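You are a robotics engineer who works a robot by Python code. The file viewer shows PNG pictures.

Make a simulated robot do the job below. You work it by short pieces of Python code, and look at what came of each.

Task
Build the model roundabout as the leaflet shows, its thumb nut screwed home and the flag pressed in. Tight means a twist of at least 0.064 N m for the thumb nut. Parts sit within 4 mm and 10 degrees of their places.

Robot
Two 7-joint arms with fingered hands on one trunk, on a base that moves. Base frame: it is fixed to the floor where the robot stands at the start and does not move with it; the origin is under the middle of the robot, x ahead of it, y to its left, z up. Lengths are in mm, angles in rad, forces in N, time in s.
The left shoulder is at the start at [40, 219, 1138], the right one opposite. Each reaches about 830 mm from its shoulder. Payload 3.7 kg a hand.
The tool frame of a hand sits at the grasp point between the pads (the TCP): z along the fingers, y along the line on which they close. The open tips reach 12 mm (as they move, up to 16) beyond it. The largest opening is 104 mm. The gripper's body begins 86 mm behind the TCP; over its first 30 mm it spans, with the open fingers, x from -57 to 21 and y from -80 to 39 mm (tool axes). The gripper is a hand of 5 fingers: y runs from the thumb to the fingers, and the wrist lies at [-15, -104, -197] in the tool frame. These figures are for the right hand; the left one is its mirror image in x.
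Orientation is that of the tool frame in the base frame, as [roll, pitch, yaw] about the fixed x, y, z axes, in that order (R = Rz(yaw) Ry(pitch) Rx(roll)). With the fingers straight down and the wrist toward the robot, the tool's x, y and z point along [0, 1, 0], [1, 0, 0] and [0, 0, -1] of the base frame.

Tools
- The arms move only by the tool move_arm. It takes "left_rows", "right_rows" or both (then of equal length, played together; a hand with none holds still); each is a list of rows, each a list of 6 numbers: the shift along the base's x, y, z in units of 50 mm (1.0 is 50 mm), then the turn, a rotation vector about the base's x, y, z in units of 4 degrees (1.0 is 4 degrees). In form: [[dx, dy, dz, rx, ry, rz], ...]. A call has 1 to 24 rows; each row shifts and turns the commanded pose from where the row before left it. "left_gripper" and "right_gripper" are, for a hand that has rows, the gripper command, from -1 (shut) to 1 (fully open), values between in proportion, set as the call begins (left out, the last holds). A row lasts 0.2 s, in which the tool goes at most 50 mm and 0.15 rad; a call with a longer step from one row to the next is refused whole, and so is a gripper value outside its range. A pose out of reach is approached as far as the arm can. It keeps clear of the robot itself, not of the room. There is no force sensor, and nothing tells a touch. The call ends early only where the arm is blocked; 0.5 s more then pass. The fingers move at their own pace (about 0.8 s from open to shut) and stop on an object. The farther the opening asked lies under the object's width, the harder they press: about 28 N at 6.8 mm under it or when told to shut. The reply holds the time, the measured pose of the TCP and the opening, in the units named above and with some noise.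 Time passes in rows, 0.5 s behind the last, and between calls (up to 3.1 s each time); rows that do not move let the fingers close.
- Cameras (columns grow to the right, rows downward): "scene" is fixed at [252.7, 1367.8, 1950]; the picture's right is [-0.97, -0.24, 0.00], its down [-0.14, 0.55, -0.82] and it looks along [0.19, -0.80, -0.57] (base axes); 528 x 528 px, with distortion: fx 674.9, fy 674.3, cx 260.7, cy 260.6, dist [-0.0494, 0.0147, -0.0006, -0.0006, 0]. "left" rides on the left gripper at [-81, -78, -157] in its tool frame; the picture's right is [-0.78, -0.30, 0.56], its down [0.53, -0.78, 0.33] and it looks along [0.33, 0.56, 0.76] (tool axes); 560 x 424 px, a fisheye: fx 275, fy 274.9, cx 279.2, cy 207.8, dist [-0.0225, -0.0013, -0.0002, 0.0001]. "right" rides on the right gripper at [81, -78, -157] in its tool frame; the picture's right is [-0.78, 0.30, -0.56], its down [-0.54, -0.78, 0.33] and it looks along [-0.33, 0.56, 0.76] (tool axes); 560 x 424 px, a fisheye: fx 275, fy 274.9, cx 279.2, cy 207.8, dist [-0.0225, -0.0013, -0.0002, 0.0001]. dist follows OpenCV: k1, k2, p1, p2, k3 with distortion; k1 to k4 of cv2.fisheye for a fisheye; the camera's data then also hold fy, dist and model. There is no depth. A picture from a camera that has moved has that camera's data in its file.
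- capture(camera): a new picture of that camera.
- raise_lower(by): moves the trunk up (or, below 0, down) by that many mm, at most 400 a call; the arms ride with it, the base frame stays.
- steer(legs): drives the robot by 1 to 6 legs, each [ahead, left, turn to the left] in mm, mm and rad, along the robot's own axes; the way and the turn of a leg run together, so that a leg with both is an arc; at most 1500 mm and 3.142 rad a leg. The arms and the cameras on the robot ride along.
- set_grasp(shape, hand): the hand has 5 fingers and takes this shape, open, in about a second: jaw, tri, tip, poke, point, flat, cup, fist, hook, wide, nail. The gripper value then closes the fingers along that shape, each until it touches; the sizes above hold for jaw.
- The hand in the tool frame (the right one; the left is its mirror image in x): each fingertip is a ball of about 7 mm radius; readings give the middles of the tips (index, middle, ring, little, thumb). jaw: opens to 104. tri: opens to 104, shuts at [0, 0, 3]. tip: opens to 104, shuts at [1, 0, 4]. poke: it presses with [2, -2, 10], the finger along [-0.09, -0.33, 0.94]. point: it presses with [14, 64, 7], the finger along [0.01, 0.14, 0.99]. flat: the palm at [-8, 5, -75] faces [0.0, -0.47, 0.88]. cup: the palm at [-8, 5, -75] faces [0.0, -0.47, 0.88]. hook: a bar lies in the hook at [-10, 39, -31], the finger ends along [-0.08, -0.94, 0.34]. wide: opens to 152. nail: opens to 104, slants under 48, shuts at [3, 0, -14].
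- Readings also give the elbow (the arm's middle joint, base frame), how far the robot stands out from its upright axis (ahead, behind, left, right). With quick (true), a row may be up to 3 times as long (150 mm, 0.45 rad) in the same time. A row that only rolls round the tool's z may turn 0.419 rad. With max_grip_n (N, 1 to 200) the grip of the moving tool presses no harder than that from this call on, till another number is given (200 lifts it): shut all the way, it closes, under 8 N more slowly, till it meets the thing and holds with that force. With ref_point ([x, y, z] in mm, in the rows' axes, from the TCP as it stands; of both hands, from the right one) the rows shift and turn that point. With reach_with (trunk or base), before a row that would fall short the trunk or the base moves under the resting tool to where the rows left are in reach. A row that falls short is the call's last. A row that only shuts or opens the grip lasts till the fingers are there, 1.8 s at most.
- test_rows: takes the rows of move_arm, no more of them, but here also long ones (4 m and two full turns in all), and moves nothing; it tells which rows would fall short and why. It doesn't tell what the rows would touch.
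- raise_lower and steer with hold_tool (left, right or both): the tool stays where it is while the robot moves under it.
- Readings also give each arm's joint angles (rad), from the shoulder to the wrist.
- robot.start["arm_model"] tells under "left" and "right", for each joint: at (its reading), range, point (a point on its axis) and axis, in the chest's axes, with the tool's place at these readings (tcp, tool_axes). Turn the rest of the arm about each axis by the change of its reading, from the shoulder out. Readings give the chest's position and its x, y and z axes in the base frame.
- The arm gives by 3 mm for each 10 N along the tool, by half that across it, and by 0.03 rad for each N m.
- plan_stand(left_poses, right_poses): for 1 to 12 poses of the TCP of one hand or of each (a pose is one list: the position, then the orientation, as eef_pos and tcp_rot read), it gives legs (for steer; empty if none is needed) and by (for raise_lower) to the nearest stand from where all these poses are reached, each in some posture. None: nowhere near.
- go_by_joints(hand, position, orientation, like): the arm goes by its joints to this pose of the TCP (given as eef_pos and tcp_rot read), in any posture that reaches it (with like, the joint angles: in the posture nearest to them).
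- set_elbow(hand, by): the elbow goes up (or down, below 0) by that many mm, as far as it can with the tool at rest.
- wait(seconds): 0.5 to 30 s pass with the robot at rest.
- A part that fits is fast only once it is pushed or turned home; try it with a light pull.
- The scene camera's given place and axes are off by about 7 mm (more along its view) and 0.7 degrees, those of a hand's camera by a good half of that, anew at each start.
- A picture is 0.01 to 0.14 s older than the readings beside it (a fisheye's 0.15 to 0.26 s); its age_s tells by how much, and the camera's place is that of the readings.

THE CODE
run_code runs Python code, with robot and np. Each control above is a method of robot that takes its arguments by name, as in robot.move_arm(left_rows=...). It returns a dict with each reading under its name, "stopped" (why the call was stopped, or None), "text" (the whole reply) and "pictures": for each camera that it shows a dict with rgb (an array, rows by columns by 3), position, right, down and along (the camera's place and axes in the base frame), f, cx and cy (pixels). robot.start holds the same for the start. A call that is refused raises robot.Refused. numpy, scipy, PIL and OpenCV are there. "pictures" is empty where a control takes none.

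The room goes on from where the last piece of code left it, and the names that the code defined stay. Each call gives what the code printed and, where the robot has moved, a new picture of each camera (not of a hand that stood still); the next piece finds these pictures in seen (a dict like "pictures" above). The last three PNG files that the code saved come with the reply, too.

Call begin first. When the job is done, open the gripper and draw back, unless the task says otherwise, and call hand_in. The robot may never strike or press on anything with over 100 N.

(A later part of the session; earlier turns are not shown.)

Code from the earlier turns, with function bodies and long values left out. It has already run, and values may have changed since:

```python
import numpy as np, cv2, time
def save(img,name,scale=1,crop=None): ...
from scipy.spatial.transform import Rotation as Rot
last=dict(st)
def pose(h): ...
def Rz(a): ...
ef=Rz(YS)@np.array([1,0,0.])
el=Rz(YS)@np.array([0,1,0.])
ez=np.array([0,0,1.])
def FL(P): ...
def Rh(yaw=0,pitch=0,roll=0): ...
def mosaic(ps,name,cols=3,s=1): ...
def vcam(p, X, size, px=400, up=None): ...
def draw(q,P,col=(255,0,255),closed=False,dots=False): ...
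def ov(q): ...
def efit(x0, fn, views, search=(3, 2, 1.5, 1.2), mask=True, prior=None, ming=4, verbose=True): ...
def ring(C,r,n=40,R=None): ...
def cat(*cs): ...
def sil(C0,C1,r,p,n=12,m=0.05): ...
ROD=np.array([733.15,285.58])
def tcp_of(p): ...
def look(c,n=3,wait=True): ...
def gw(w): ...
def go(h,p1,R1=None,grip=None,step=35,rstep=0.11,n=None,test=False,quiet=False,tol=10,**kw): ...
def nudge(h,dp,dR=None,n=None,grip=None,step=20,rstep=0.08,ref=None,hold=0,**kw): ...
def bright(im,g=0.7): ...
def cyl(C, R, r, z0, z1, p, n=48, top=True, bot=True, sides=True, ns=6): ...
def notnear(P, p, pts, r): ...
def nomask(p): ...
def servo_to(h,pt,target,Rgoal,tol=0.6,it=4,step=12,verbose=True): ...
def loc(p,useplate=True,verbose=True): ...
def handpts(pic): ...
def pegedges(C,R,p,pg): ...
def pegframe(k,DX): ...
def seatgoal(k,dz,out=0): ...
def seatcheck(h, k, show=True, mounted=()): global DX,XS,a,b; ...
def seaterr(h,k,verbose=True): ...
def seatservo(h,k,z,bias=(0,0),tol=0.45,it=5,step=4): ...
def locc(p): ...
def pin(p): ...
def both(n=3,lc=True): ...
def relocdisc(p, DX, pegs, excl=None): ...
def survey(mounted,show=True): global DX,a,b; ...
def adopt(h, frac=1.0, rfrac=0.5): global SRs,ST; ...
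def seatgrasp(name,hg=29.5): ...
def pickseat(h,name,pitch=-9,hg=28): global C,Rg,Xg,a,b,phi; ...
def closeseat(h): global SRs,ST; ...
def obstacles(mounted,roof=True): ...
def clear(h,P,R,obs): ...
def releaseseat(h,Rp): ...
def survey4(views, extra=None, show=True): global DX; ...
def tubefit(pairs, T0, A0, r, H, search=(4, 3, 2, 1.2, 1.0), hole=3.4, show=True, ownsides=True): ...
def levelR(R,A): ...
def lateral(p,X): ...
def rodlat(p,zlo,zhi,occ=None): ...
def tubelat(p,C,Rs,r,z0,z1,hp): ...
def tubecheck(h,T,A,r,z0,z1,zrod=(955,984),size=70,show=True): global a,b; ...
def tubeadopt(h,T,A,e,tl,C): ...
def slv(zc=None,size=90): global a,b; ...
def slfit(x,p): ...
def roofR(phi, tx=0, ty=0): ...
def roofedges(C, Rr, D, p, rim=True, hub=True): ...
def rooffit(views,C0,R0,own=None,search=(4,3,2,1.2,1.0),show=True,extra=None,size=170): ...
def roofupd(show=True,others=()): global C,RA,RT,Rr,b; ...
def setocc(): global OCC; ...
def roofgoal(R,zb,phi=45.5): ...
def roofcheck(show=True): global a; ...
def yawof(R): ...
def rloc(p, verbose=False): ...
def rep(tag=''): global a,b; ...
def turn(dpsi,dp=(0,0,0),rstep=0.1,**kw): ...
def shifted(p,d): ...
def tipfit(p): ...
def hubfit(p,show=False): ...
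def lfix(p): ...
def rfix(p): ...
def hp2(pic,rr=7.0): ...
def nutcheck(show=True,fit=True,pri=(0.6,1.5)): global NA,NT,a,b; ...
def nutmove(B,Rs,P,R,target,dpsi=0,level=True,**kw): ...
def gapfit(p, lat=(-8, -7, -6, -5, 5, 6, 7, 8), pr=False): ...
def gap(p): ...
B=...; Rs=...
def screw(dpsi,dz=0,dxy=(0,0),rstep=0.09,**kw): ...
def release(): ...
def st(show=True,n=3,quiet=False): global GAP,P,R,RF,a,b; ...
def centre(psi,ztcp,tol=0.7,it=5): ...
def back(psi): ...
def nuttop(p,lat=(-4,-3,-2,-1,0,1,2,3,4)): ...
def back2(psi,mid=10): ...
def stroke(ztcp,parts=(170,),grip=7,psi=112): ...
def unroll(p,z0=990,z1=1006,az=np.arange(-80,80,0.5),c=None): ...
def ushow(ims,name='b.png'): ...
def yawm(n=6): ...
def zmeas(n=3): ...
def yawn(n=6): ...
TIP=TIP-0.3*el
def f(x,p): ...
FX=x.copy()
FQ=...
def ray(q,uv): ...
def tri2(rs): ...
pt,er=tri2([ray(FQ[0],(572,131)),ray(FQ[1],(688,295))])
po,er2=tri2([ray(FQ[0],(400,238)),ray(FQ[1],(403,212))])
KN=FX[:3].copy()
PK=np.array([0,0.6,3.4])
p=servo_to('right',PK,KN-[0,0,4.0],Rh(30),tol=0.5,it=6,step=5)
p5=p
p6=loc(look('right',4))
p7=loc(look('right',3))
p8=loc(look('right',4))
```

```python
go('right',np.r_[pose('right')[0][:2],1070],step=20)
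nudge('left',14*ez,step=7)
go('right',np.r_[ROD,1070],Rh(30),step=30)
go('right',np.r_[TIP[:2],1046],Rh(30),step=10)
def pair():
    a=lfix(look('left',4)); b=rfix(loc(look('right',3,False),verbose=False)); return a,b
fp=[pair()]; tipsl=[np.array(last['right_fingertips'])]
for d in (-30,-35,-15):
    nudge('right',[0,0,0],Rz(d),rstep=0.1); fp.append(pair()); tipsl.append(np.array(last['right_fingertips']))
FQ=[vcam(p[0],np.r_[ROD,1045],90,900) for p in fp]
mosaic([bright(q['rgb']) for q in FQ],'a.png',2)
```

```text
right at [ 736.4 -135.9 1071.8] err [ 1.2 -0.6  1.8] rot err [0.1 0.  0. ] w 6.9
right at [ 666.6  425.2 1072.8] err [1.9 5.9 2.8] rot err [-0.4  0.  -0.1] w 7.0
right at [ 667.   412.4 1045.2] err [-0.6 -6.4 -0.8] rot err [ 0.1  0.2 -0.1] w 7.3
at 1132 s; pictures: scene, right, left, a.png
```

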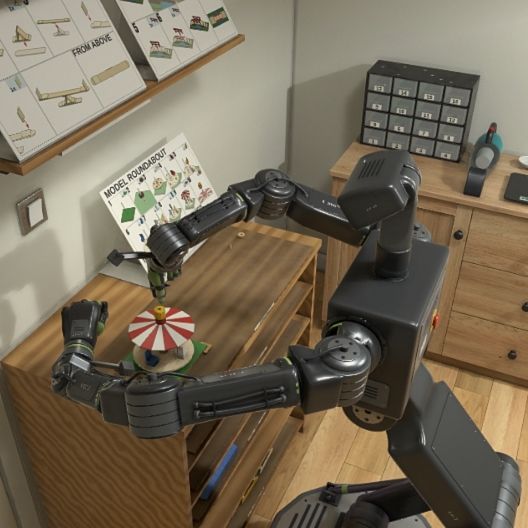

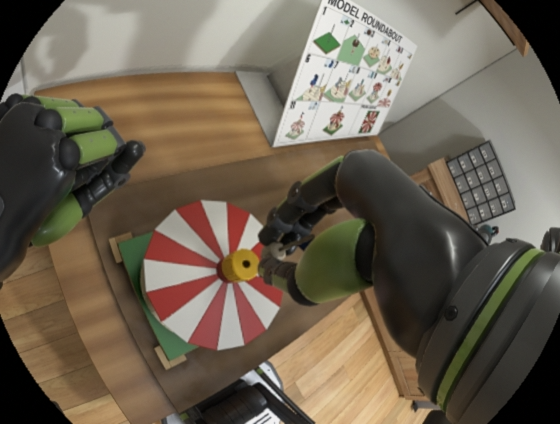

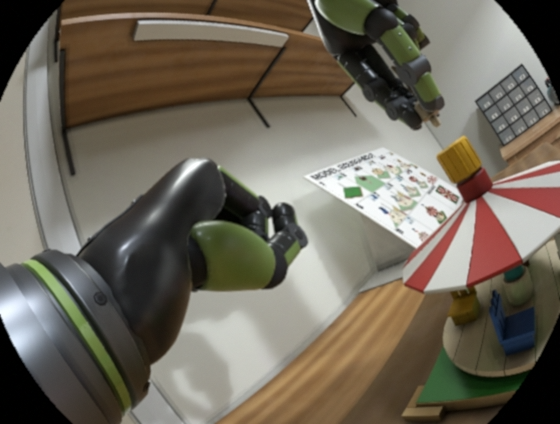

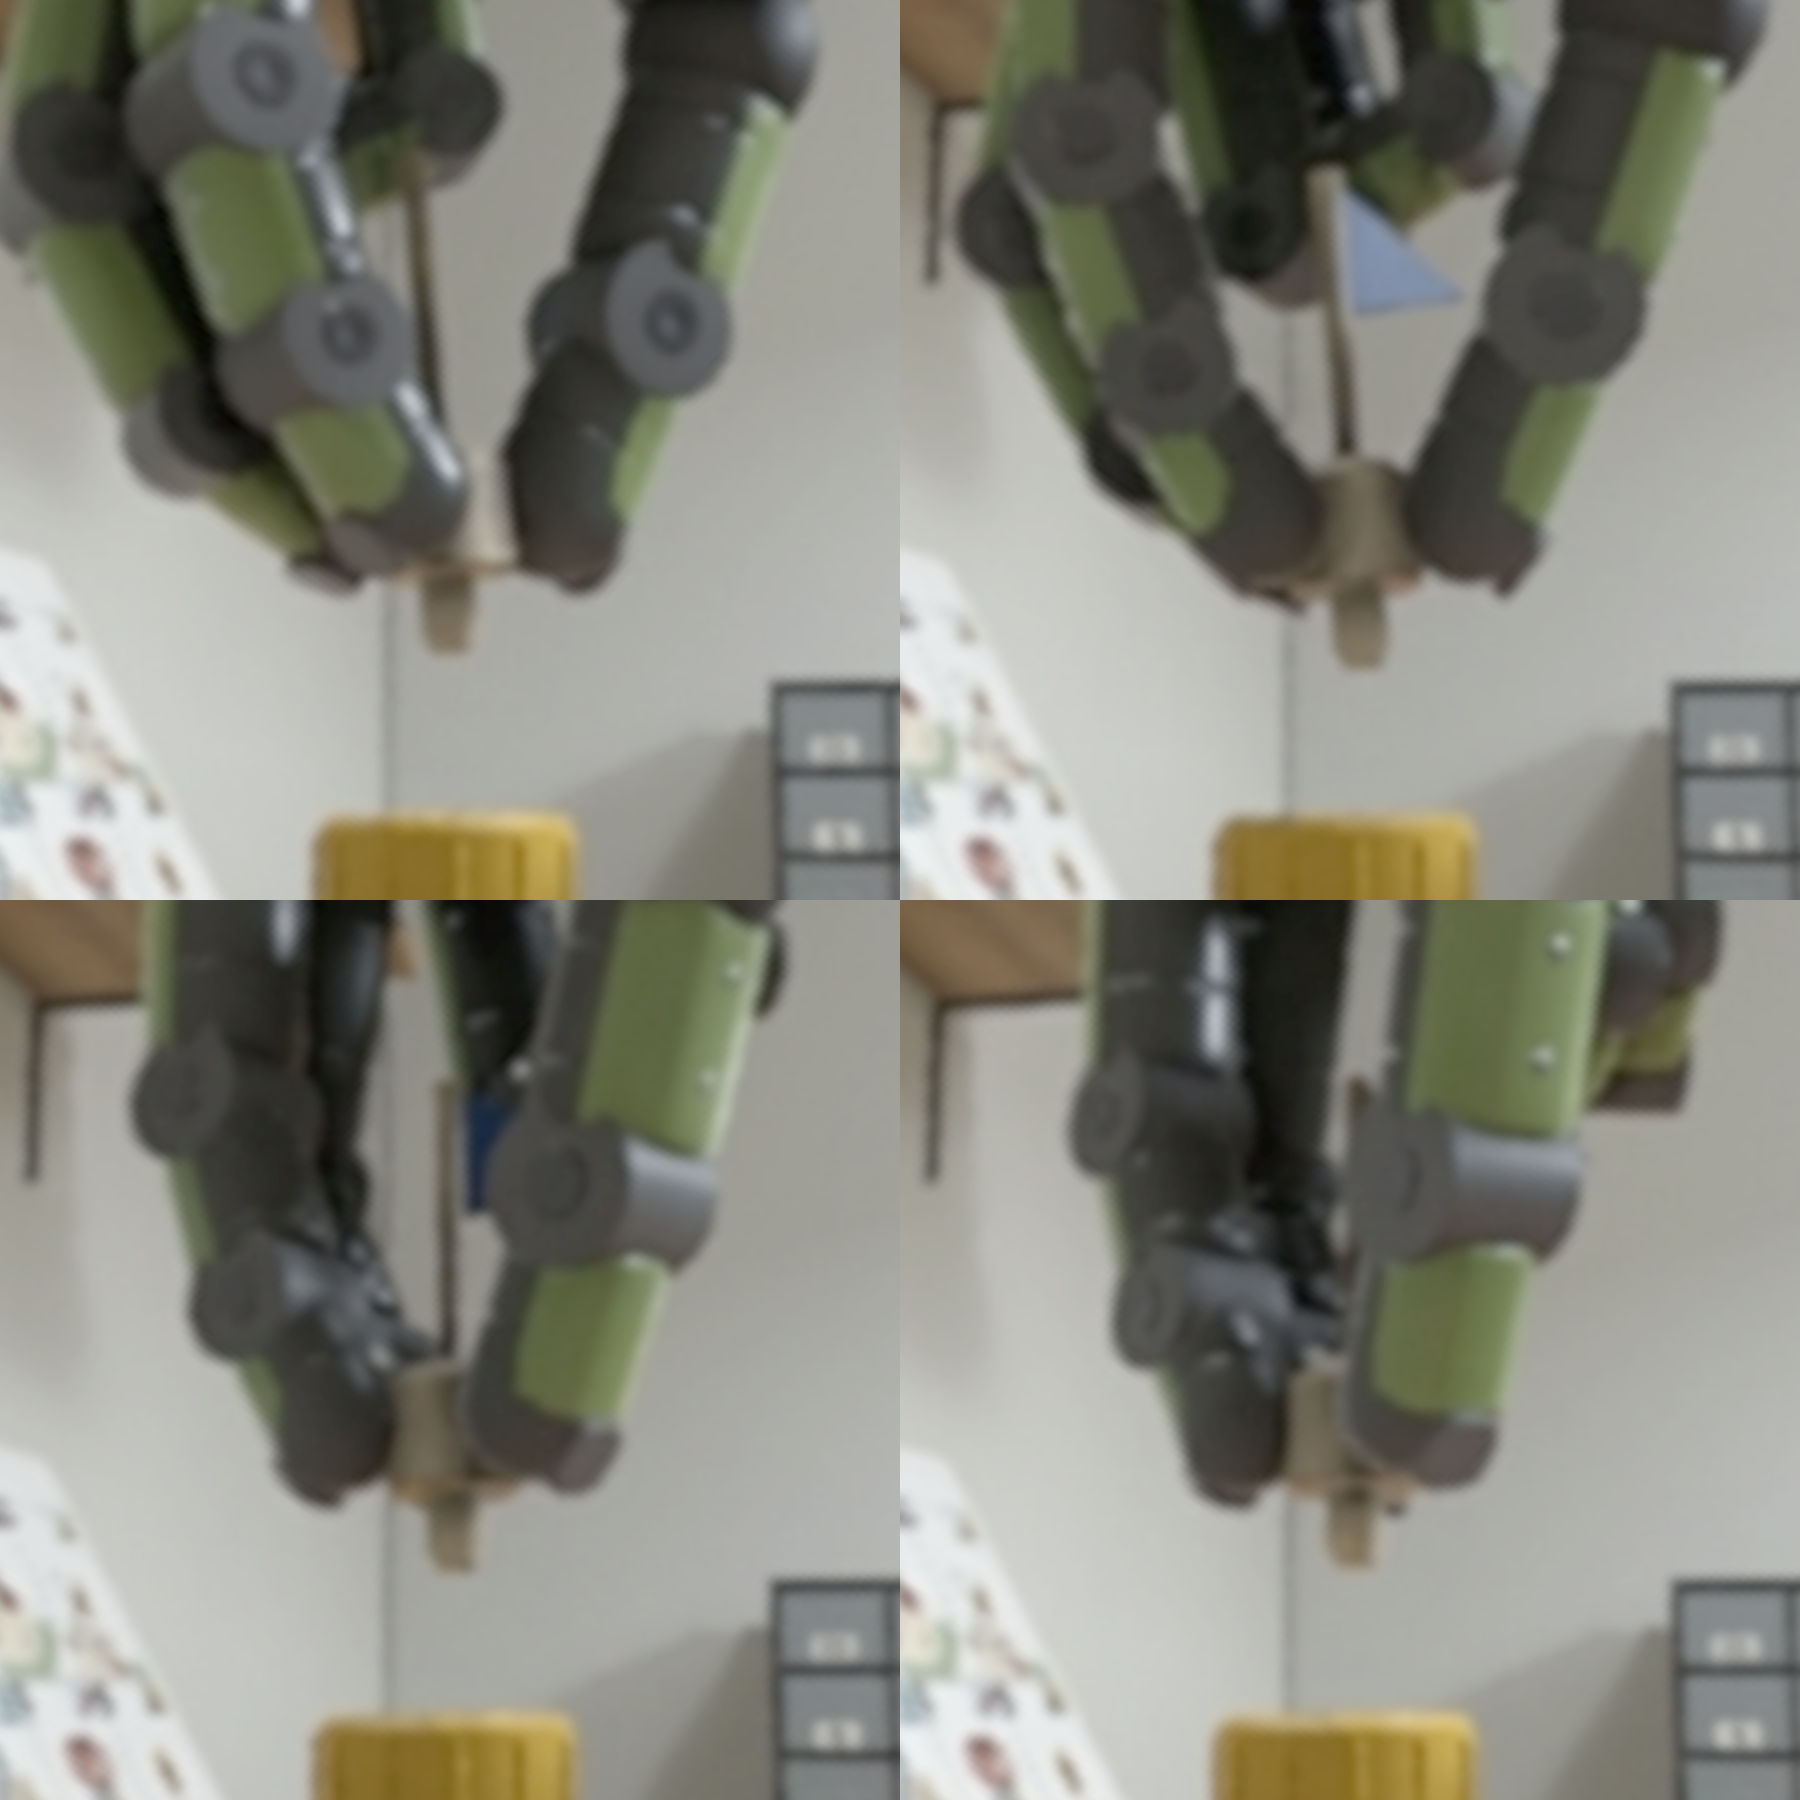

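```python
def toolray(q,own,uv):
    o,d=ray(q,uv); P_,R_=tcp_of(own); return R_.T@(o-P_),R_.T@d
pinb,e1=tri2([toolray(FQ[i],fp[i][1],uv) for i,uv in enumerate([(447,653),(462,667),(452,671),(452,667)])])
polt,e2=tri2([toolray(FQ[i],fp[i][1],uv) for i,uv in enumerate([(412,163),(425,172),(452,180),(462,178)])])
ax=(polt-pinb); print(pinb,e1,polt,e2,np.linalg.norm(ax)); ax/=np.linalg.norm(ax); print('tilt deg',np.degrees(ax[:2]))
o,d=toolray(FQ[1],fp[1][1],(565,297)); s=((polt-9.25*ax-o)@ax)/(d@ax)
# pennant tip: on the ray, 26.7 mm from the axis
ts=np.linspace(150,260,2201); Q=o+ts[:,None]*d; rel=Q-pinb; rad=np.linalg.norm(rel-np.outer(rel@ax,ax),axis=1); k=np.where((rad[:-1]<26.7)&(rad[1:]>=26.7))[0][-1]; pen=Q[k]; print('pennant',pen,(pen-polt)@ax)
px=pen-pinb; px-=ax*(px@ax); px/=np.linalg.norm(px); FA=np.c_[px,np.cross(ax,px),ax]; FT=pinb.copy()
print('pennant dir at psi 30:',np.degrees(np.arctan2((Rh(30)@px)@el,(Rh(30)@px)@ef)))
# the nut's hole
def f(x,p):
    if p['name']=='right':
        P1,T1,s1=cyl(x[:3],np.eye(3),x[3],-20,-0.5,p,40); P2,T2,E=ring(x[:3],x[4],20); P_,T_,s=cat((P1,T1,s1),(P2,T2,np.ones(20,bool)))
        return P_,T_,s&notnear(P_,p,handpts(p),9)
    return cyl(x[:3],np.eye(3),12.36,-20,0,p,40,bot=False)
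x=efit(np.r_[TIP[:2],1009.3,12.3,3.3],f,[nomask(v) for pr in fp for v in pr],search=(2,1.2,1),prior=[2,2,2,.5,.5]); print(FL(x[:3]),x[3:]); HOLE=x[:3].copy()
ims=[]
for p in [fp[0][1],fp[2][1],fp[0][0]]:
    q=vcam(p,HOLE,50,600); q['rgb']=bright(q['rgb']); P_,T_,s=f(x,p); draw(q,P_[s][::2],(0,255,255),dots=True); ims.append(ov(q))
mosaic(ims,'a.png',3)
```

```text
[-0.11  1.26 19.42] [np.float64(0.37), np.float64(0.31), np.float64(0.39), np.float64(0.27)] [ -3.11   4.6  -33.69] [np.float64(0.81), np.float64(0.94), np.float64(0.21), np.float64(0.57)] 53.29809255551359
tilt deg [-3.23  3.59]
pennant [-27.04  -6.7  -25.45] -7.572412172793307
pennant dir at psi 30: -83.97993960173945
  n [23, 71, 25, 76, 21, 73, 19, 72] mad 0.281
[ 666.48  419.32 1008.95] [12.64  3.26]
at 1132 s; pictures: a.png
```

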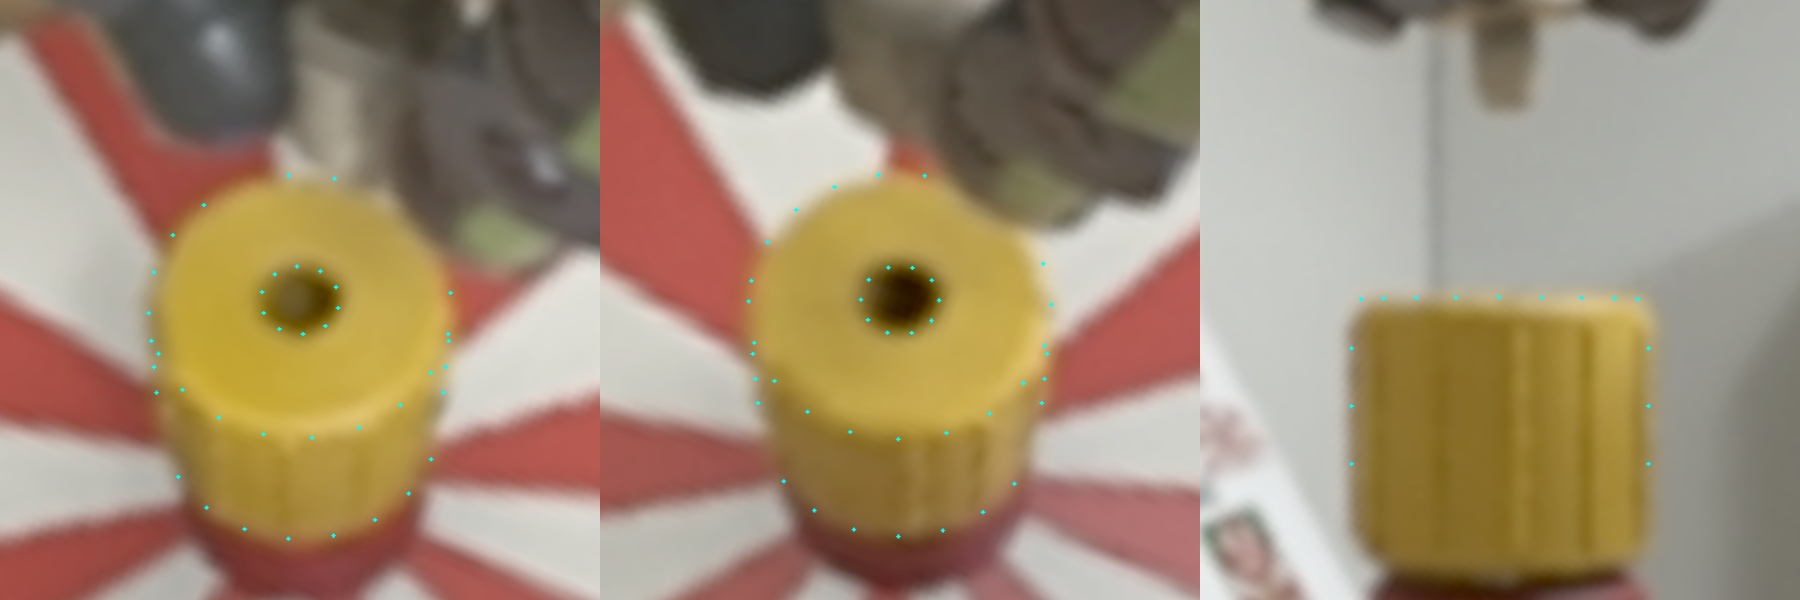

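```python
def flagR(R,dirn=-90.5):
    Rg=levelR(R,FA); px=(Rg@FA)[:,0]; return Rz(dirn-np.degrees(np.arctan2(px@el,px@ef)))@Rg
a,b=pair(); P,R=tcp_of(b)
Rg=flagR(Rh(24)); print(yawof(Rg))
nudge('right',HOLE+[0,0,12]-Rg@FT-P,Rg@R.T,rstep=0.1)
def flagcheck(show=True,fit=True):
    global a,b,P,R,FT,FA,B,Rs
    a,b=pair(); P,R=tcp_of(b); hp=handpts(b); T0,A0=FT.copy(),FA.copy()
    def wd(x): return P+R@x[:3],R@A0@Rot.from_rotvec(np.radians([x[3],x[4],0])).as_matrix()
    def f(x,p):
        B_,Rs_=wd(x); z=Rs_[:,2]
        pole=sil(B_+24*z,B_+36*z,1.45,p,10,0.01)
        if p['name']=='right':
            pole=sil(B_+24*z,B_+51*z,1.45,p,16,0.01)
            P1,T1,s1=cyl(B_,Rs_,6.95,8.3,19.8,p,32); s1&=notnear(P1,p,[B_+k*z for k in range(20,50,2)],2.6)
            front=[h_ for h_ in hp if np.linalg.norm(h_-p['position'])<np.linalg.norm(B_+15*z-p['position'])+1]
            s1&=notnear(P1,p,front,7.8); return cat((P1,T1,s1),pole)
        P1,T1,s1=sil(B_+3*z,B_+6.5*z,2.8,p,8,0.01); s1&=P1[:,2]>HOLE[2]+1
        u=lateral(p,B_); P2=np.array([B_+k*u for k in (-1,-.5,0,.5,1)])
        front=[h_ for h_ in hp if np.linalg.norm(h_-p['position'])<np.linalg.norm(B_-p['position'])+8]
        pole=(pole[0],pole[1],pole[2]&notnear(pole[0],p,front,8.5))
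        return cat((P1,T1,s1),(P2,np.tile(u,(5,1)),P2[:,2]>HOLE[2]+1))
    x=np.r_[T0,0,0]
    if fit: x=efit(x,f,[nomask(a),nomask(b)],search=(1.6,1.2,1.0),prior=[0.5]*3+[1.0]*2,verbose=False)
    B,Rs=wd(x); FT=x[:3]; FA=R.T@Rs
    print('psi %.1f'%yawof(R),'pin-hole',FL(B-HOLE).round(2),'lean',np.degrees([Rs[:,2]@ef,Rs[:,2]@el]).round(1),'FT',FT.round(2),'TCP z %.1f'%P[2],'w',last['right_grip_width'])
    if show:
        ims=[]
        for p in (a,b):
            q=vcam(p,np.r_[HOLE[:2],B[2]+22],80,800,up=ez); q['rgb']=bright(q['rgb']); P_,T_,s=f(x,p); draw(q,P_[s][::2],(0,255,255),dots=True); draw(q,[B+53.3*Rs[:,2],B+44.5*Rs[:,2]+26.7*Rs[:,0]],(255,0,255),dots=True); ims.append(ov(q))
        mosaic(ims,'a.png',2)
flagcheck(fit=False)
nudge('right',HOLE+[0,0,3.5]-B,step=4)
flagcheck()
```

```text
23.521535602347395
psi 23.7 pin-hole [-0.68 -1.16 11.98] lean [ 0.1 -0.5] FT [-0.11  1.26 19.42] TCP z 1040.2 w 7.3
psi 23.7 pin-hole [-0.46  0.24  5.29] lean [ 0.4 -0.4] FT [ 0.06  0.74 18.7 ] TCP z 1032.8 w 7.3
at 1138 s; pictures: scene, right, a.png
```

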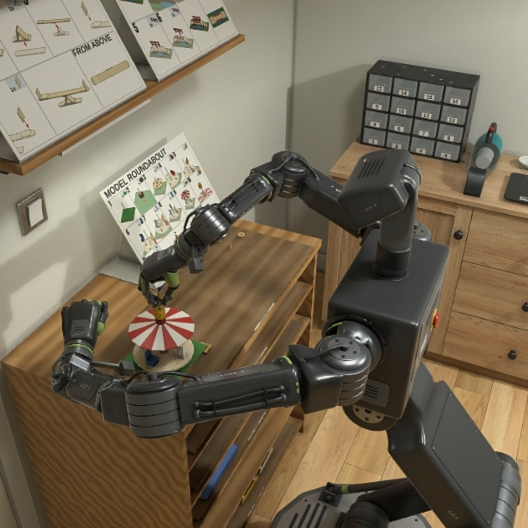

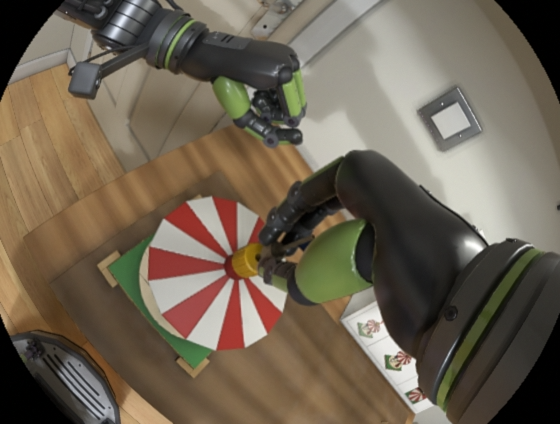

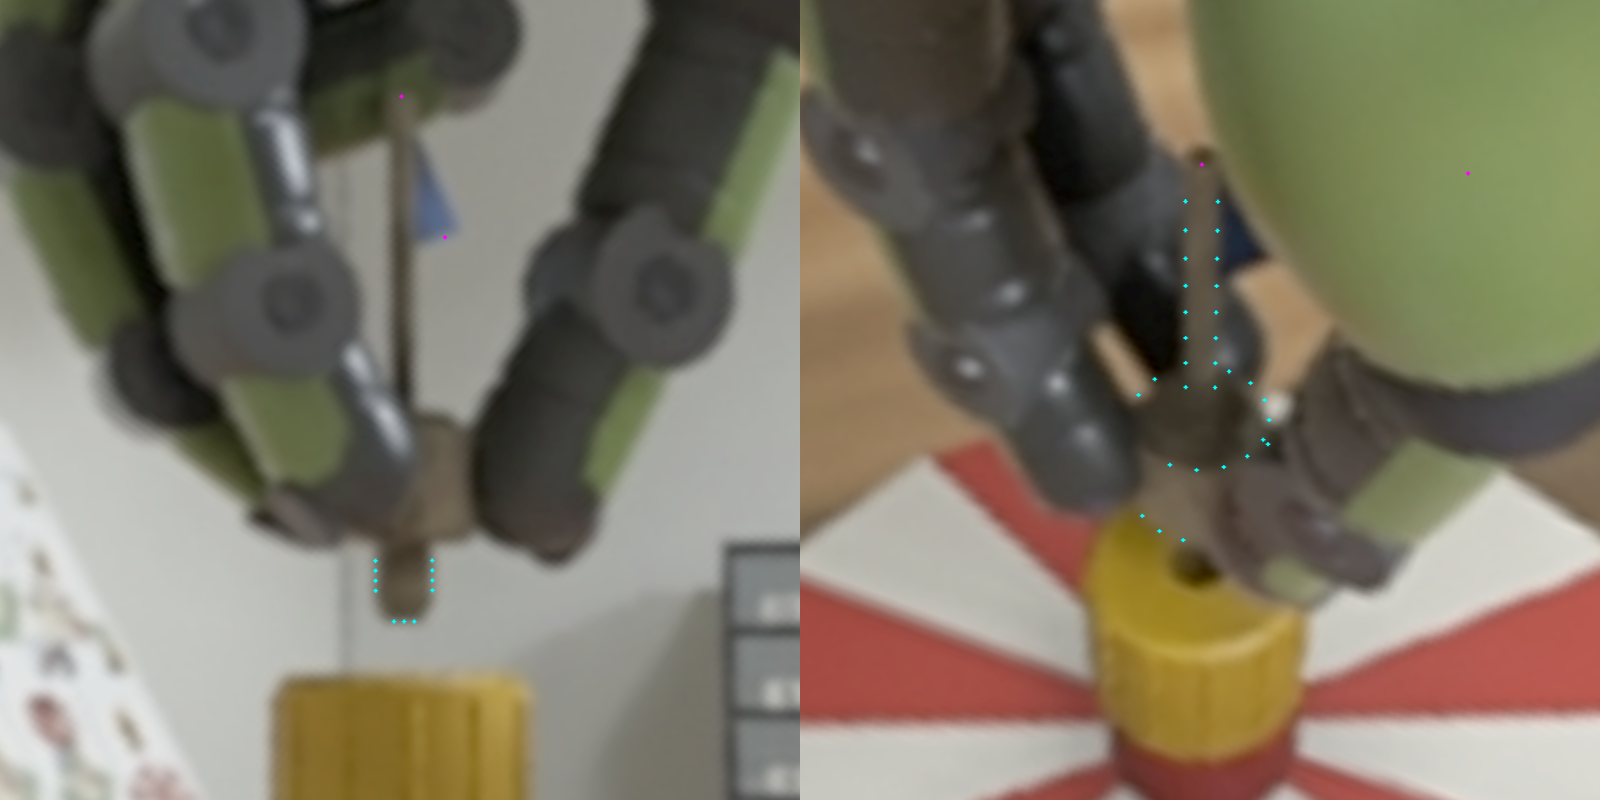

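```python
FA=FA@Rz(-3)
nudge('right',np.r_[-0.7*(B-HOLE)[:2],1.5-(B-HOLE)[2]],Rz(3),ref=np.r_[(B-P)[:2],0],n=2)
flagcheck()
for i in range(4):
    if np.linalg.norm((B-HOLE)[:2])<0.5: break
    nudge('right',np.r_[-0.7*(B-HOLE)[:2],0.6*(1.3-(B-HOLE)[2])]); flagcheck()
if np.linalg.norm((B-HOLE)[:2])<0.7:
    zc=P[2]; cmd=(B-HOLE)[2]+4
    nudge('right',np.r_[-0.5*(B-HOLE)[:2],-cmd],step=1.5); flagcheck(fit=False); print('cmd',cmd,'moved',zc-P[2])
```

```text
psi 26.5 pin-hole [-1.53 -0.58  0.81] lean [-0.5  0. ] FT [-0.03  0.9  18.28] TCP z 1027.9 w 7.3
psi 26.5 pin-hole [ 0.18 -0.54  0.77] lean [-0.6  0. ] FT [-0.28  0.91 18.25] TCP z 1027.8 w 6.7
psi 26.5 pin-hole [0.76 0.2  1.75] lean [-1. -0.] FT [-0.58  0.97 18.48] TCP z 1029.0 w 7.4
psi 26.4 pin-hole [0.14 0.53 1.61] lean [-1.2 -0.1] FT [-0.52  1.05 18.39] TCP z 1028.8 w 7.4
psi 26.5 pin-hole [-0.14 -0.1   1.48] lean [-1.1 -0.1] FT [-0.48  1.04 18.31] TCP z 1028.6 w 7.4
psi 26.5 pin-hole [-0.22  0.79 -3.64] lean [-1.1 -0. ] FT [-0.48  1.04 18.31] TCP z 1023.5 w 6.6
cmd 5.476166138425469 moved 5.116652714223164
at 1145 s; pictures: scene, right, a.png
```

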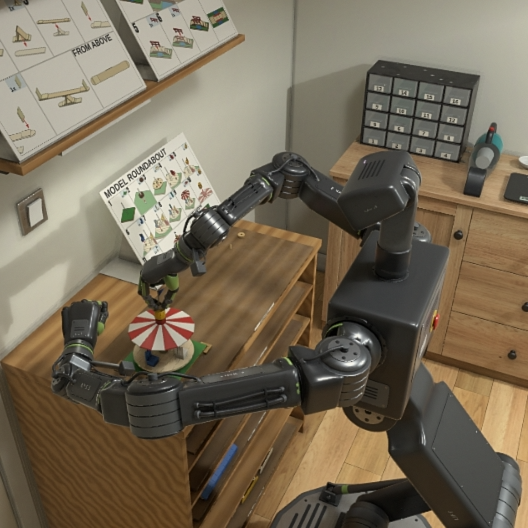

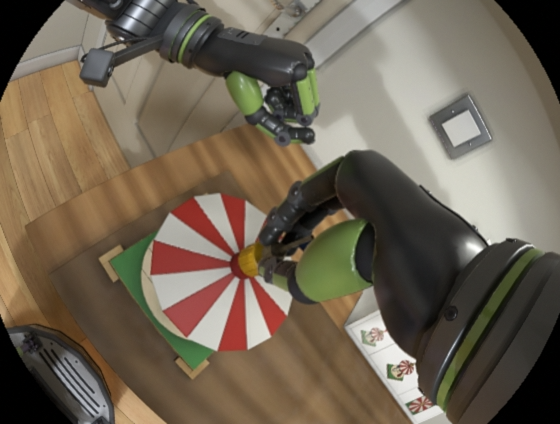

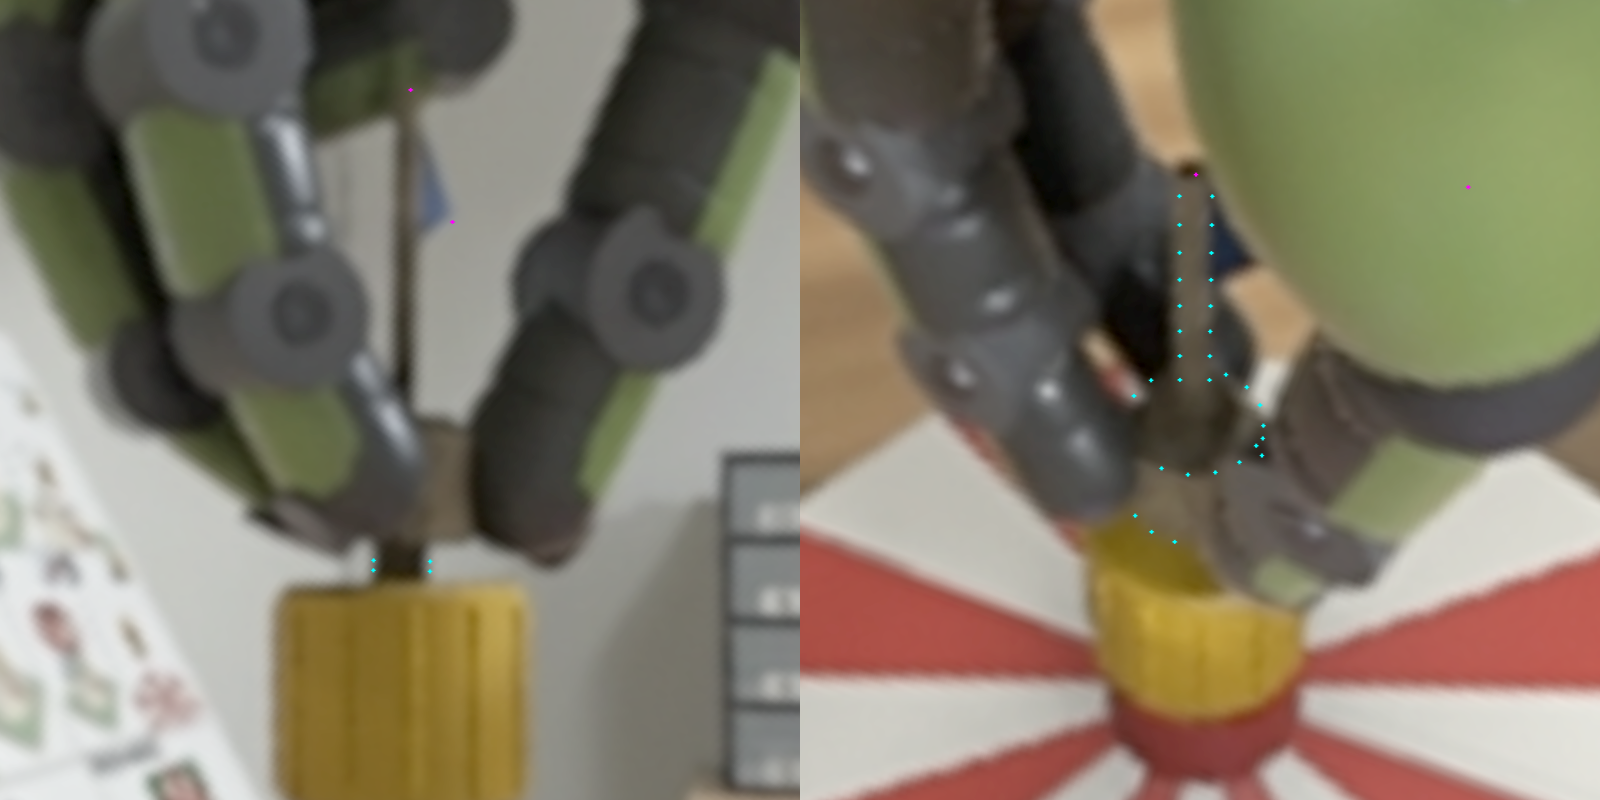

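```python
tot=cmd
for i in range(2):
    nudge('right',np.r_[-0.4*(B-HOLE)[:2],-2.2],n=2); tot+=2.2; flagcheck(fit=False); print('cmd',round(tot,1),'moved',round(zc-P[2],1),'force ~',round((tot-(zc-P[2]))/0.3,1))
```

```text
psi 26.4 pin-hole [-0.54  0.75 -5.88] lean [-1.1 -0.1] FT [-0.48  1.04 18.31] TCP z 1021.2 w 6.6
Traceback (most recent call last):
  File "code191", line 3, in <module>
    nudge('right',np.r_[-0.4*(B-HOLE)[:2],-2.2],n=2); tot+=2.2; flagcheck(fit=False); print('cmd',round(tot,1),'moved',round(zc-P[2],1),'force ~',round((tot-(zc-P[2]))/0.3,1))
                                                                ~~~~~~~~~^^^^^^^^^^^
  File "code189", line 30, in flagcheck
    q=vcam(p,np.r_[HOLE[:2],B[2]+22],80,800,up=ez); q['rgb']=bright(q['rgb']); P_,T_,s=f(x,p); draw(q,P_[s][::2],(0,255,255),dots=True); draw(q,[B+53.3*Rs[:,2],B+44.5*Rs[:,2]+26.7*Rs[:,0]],(255,0,255),dots=True); ims.append(ov(q))
                                                                                               ~~~~^^^^^^^^^^^^^^^^^^^^^^^^^^^^^^^^^^^^
  File "code19", line 26, in draw
    uv=proj(q,P); im=q.setdefault('ov',q['rgb'].copy())
  File "code2", line 31, in proj
    return cv2.projectPoints(c.reshape(-1,1,3),np.zeros(3),np.zeros(3),K(p),np.array(p['dist']))[0][:,0]
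           ~~~~~~~~~~~~~~~~~~~~~~~~~~~~~~~~~~~~~~~~~~~~~~~~~~~~~~~~~~~~~~~~~~~~~~~~~~~~~~~~~~~~~~~~^^^^^
TypeError: 'NoneType' object is not subscriptable
at 1146 s; pictures: scene
```

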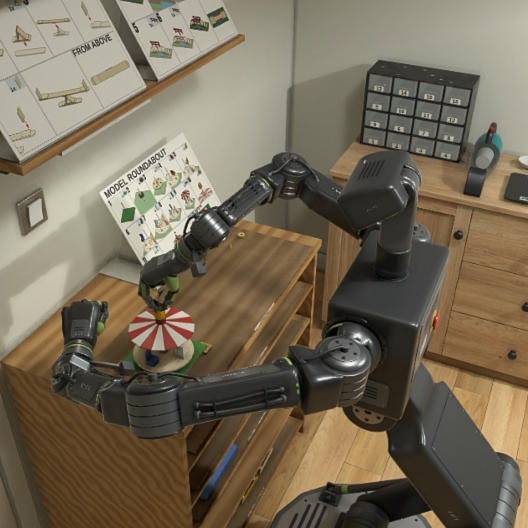

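```python
def fshow(size=50,zc_=1016):
    mosaic([bright(vcam(a,np.r_[HOLE[:2],zc_],size,700)['rgb']),bright(vcam(b,np.r_[HOLE[:2],zc_+8],70,700,up=ez)['rgb'])],'a.png',2)
def push(d):
    global tot
    nudge('right',np.r_[-0.3*(B-HOLE)[:2],-d],n=2); tot+=d; flagcheck(False,False); print('cmd',round(tot,1),'moved',round(zc-P[2],1),'force ~',round((tot-(zc-P[2]))/0.3,1)); fshow()
print(tot); push(2.5)
```

```text
7.67616613842547
psi 26.5 pin-hole [-0.43  0.54 -6.43] lean [-1.1 -0.1] FT [-0.48  1.04 18.31] TCP z 1020.7 w 6.6
cmd 10.2 moved 7.9 force ~ 7.6
at 1147 s; pictures: scene, a.png
```

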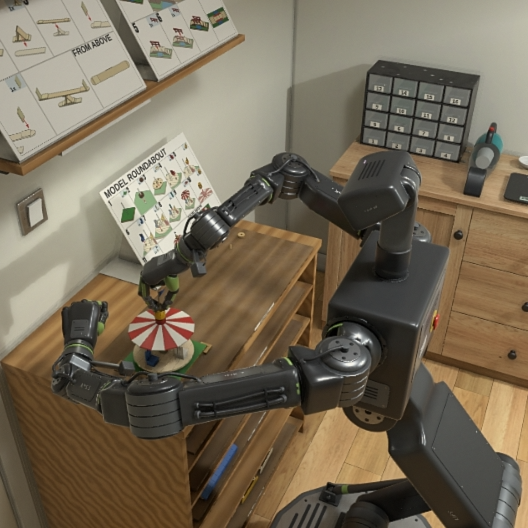

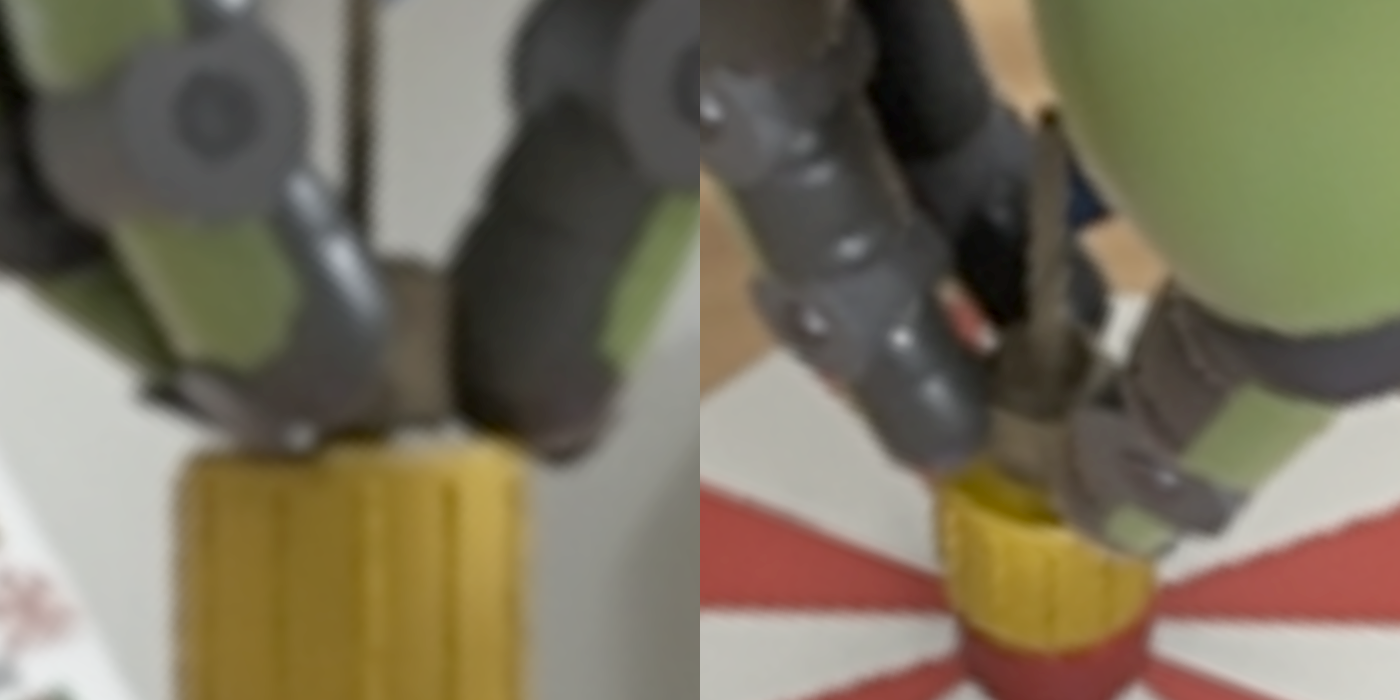

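```python
nudge('right',2.2*ez,n=1)
nudge('right',[0,0,0],n=3,grip=gw(30))
nudge('right',12*ez,step=4)
a,b=pair(); P,R=tcp_of(b)
qa=vcam(a,HOLE+[0,0,20],70,840); qb=vcam(b,HOLE+[0,0,20],70,840,up=ez)
mosaic([bright(qa['rgb']),bright(qb['rgb'])],'a.png',2)
```

```text
at 1151 s; pictures: scene, right, a.png
```

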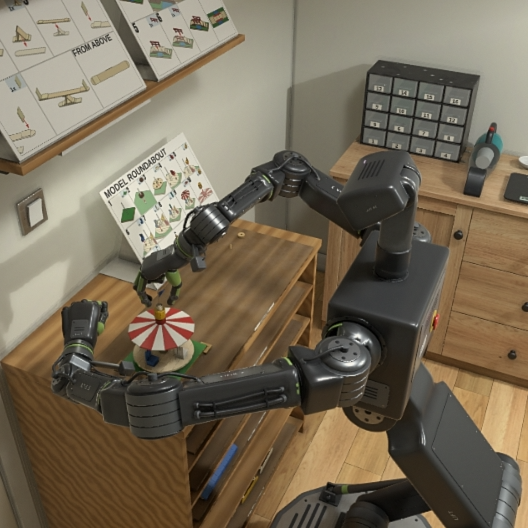

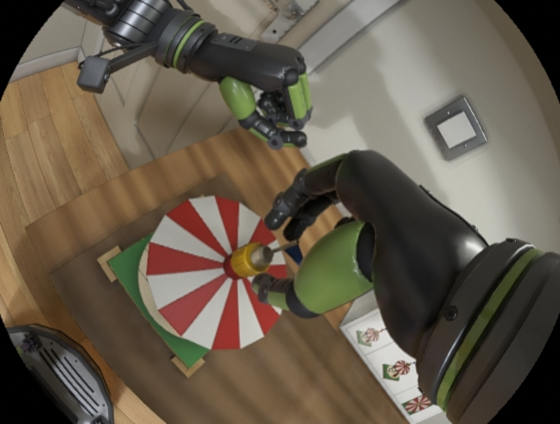

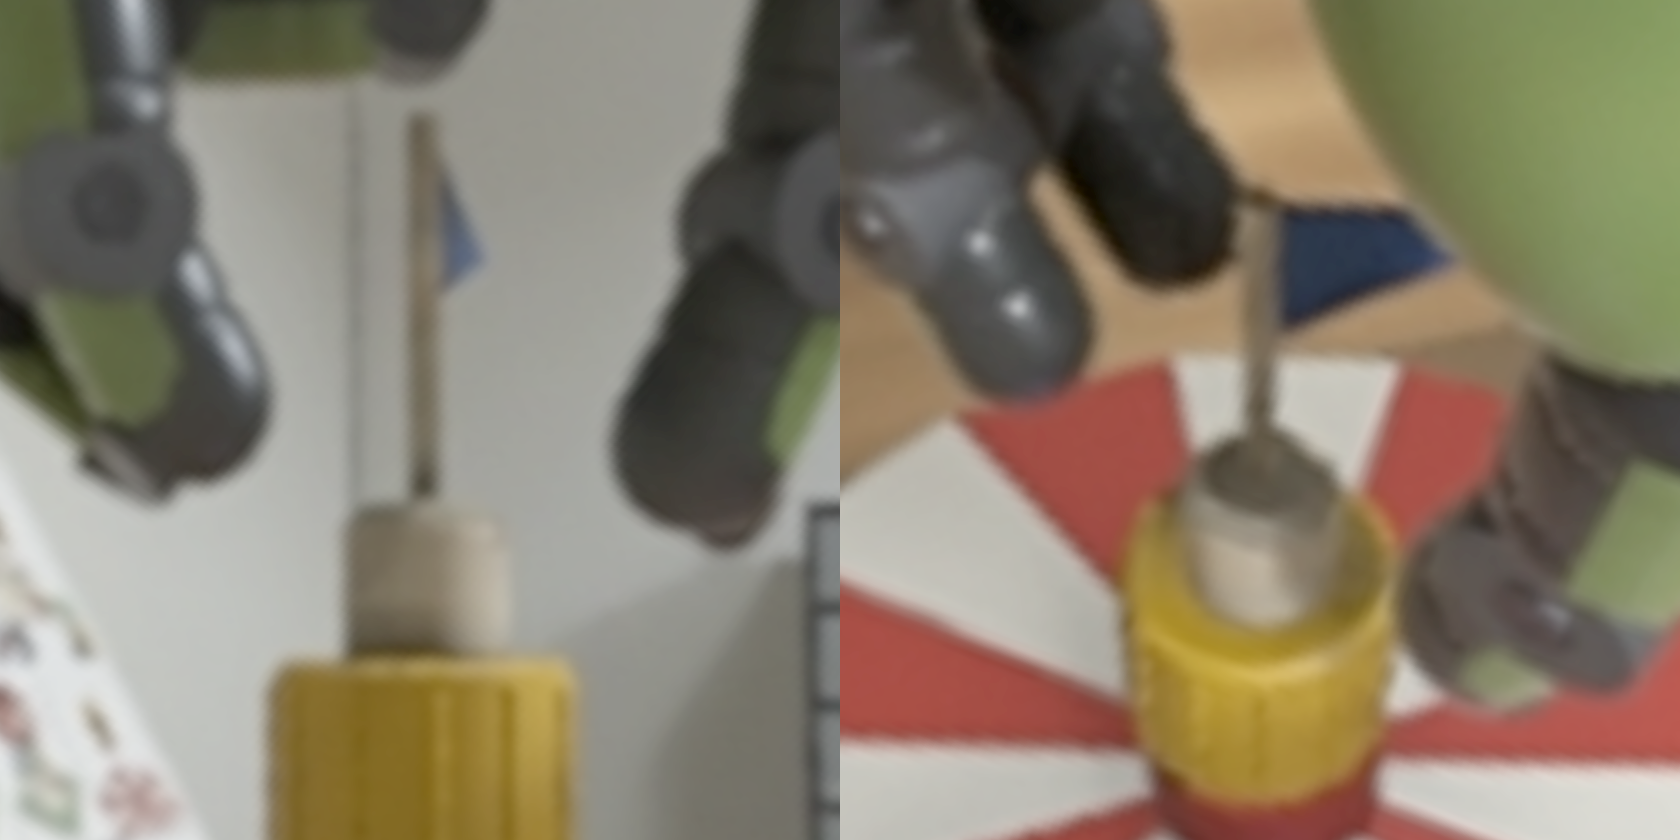

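```python
def flagstate(p):
    # pole-top height, pole lateral, pennant direction from the left camera
    q=vcam(p,HOLE+[0,0,30],50,600); im=q['rgb'].astype(float)
    blue=(im[...,2]-(im[...,0]+im[...,1])/2); m=blue>0.45*blue[100:420,250:450].max(); m[:100]=0; m[420:]=0; m[:,:200]=0; m[:,480:]=0
    ys,xs=np.nonzero(m); 
    return (xs.max(),xs.min(),round(ys.mean(),1)) if len(xs) else None,q
print(flagstate(a)[0], np.degrees(np.arctan2((HOLE-a['position'])@el,(HOLE-a['position'])@ef)))
def centre2(psi,ztcp,pt,tol=0.45,it=7):
    global a,b,P,R
    for i in range(it):
        Rg=Rh(psi); Pg=np.r_[HOLE[:2],ztcp]-np.r_[(Rg@pt)[:2],0]; e=Pg-P; er=np.degrees(Rot.from_matrix(Rg@R.T).magnitude())
        if np.linalg.norm(e[:2])<tol and abs(e[2])<0.5 and er<1: break
        nudge('right',e*(0.9 if i==0 else 0.7),Rg@R.T if er>0.5 else None,step=5); b=rfix(loc(look('right',2),verbose=False)); P,R=tcp_of(b)
    print(' centred',FL(e).round(1))
centre2(26,1022.9,np.array([-0.2,1.0,3.4]))
nudge('right',[0,0,0],n=5,grip=-1,max_grip_n=10)
a,b=pair(); P,R=tcp_of(b); print(last['right_fingertips'],P[2],flagstate(a)[0]); fshow(70,1028)
```

```text
(np.int64(361), np.int64(329), np.float64(249.6)) -79.52024847202776
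 centred [-0.1 -0.6  0.1]
[[9.0, 10.7, 3.8], [-8.8, 10.0, 2.9], [-24.9, -4.9, -65.2], [-37.0, -6.0, -70.0], [-0.3, -9.9, 2.9]] 1023.4133951904512 (np.int64(317), np.int64(284), np.float64(227.6))
at 1161 s; pictures: scene, right, a.png
```

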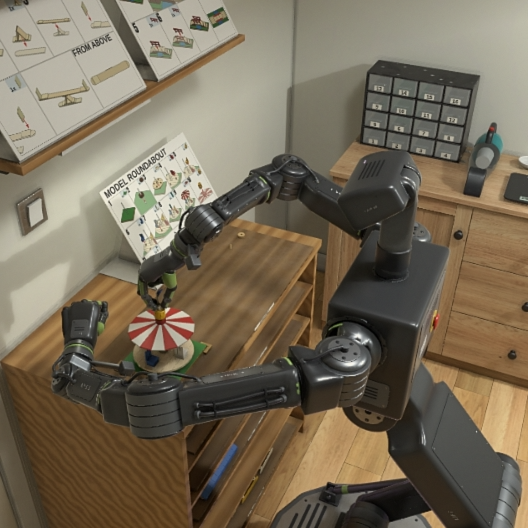

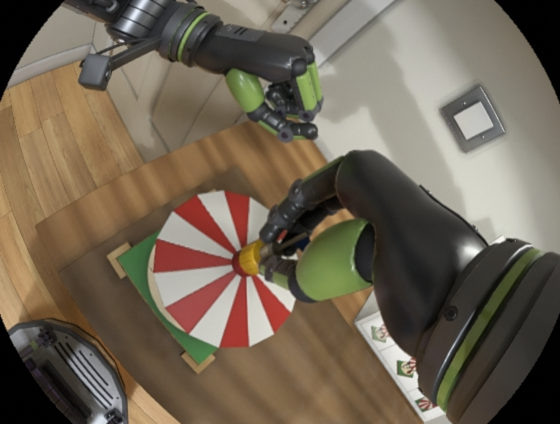

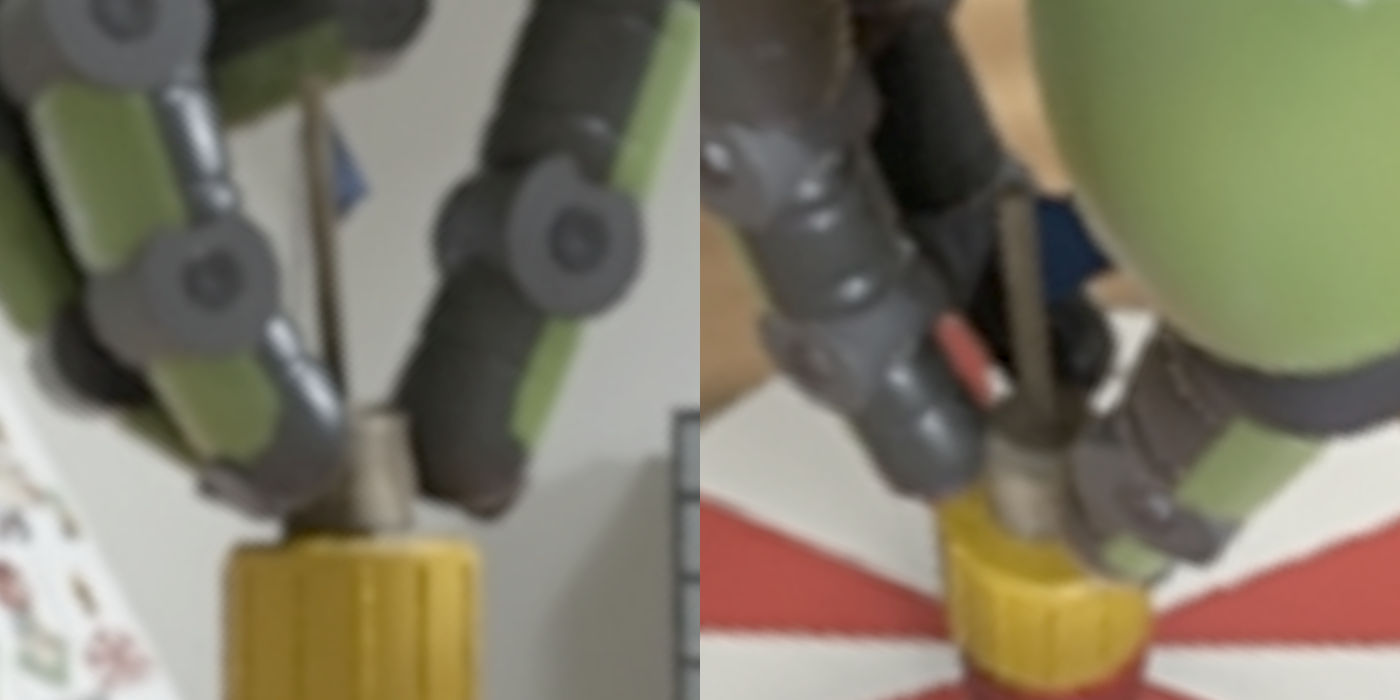

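```python
zc=P[2]; tot=0; ims=[]
def push(d,dxy=(0,0)):
    global tot,a,b,P,R
    nudge('right',np.r_[dxy,-d],n=2); tot+=d; a,b=pair(); P,R=tcp_of(b)
    print('cmd',round(tot,1),'moved',round(zc-P[2],1),'force ~',round((tot-(zc-P[2]))/0.3,1),'xy',FL(P-HOLE)[:2].round(1),flagstate(a)[0],np.array(last['right_fingertips'])[[0,1,4]].ravel())
    ims.append(bright(vcam(a,np.r_[HOLE[:2],1028],70,600)['rgb'])); mosaic(ims[-3:],'a.png',3)
push(2,(-0.6*ef)[:2]); push(2); push(2)
```

```text
cmd 2 moved 1.0 force ~ 3.2 xy [-2.3 -0.3] (np.int64(348), np.int64(315), np.float64(244.8)) [ 8.8  9.8  3.2 -8.8 10.   2.9 -0.3 -9.9  2.9]
cmd 4 moved 1.2 force ~ 9.3 xy [-2.4 -0.2] (np.int64(351), np.int64(320), np.float64(245.6)) [ 8.8  9.8  3.2 -8.3  9.8  3.5 -0.3 -9.9  2.9]
cmd 6 moved 1.7 force ~ 14.5 xy [-2.3 -0.2] (np.int64(352), np.int64(321), np.float64(246.9)) [ 8.8  9.8  3.2 -8.3  9.8  3.5 -0.3 -9.9  2.9]
at 1165 s; pictures: scene, a.png
```

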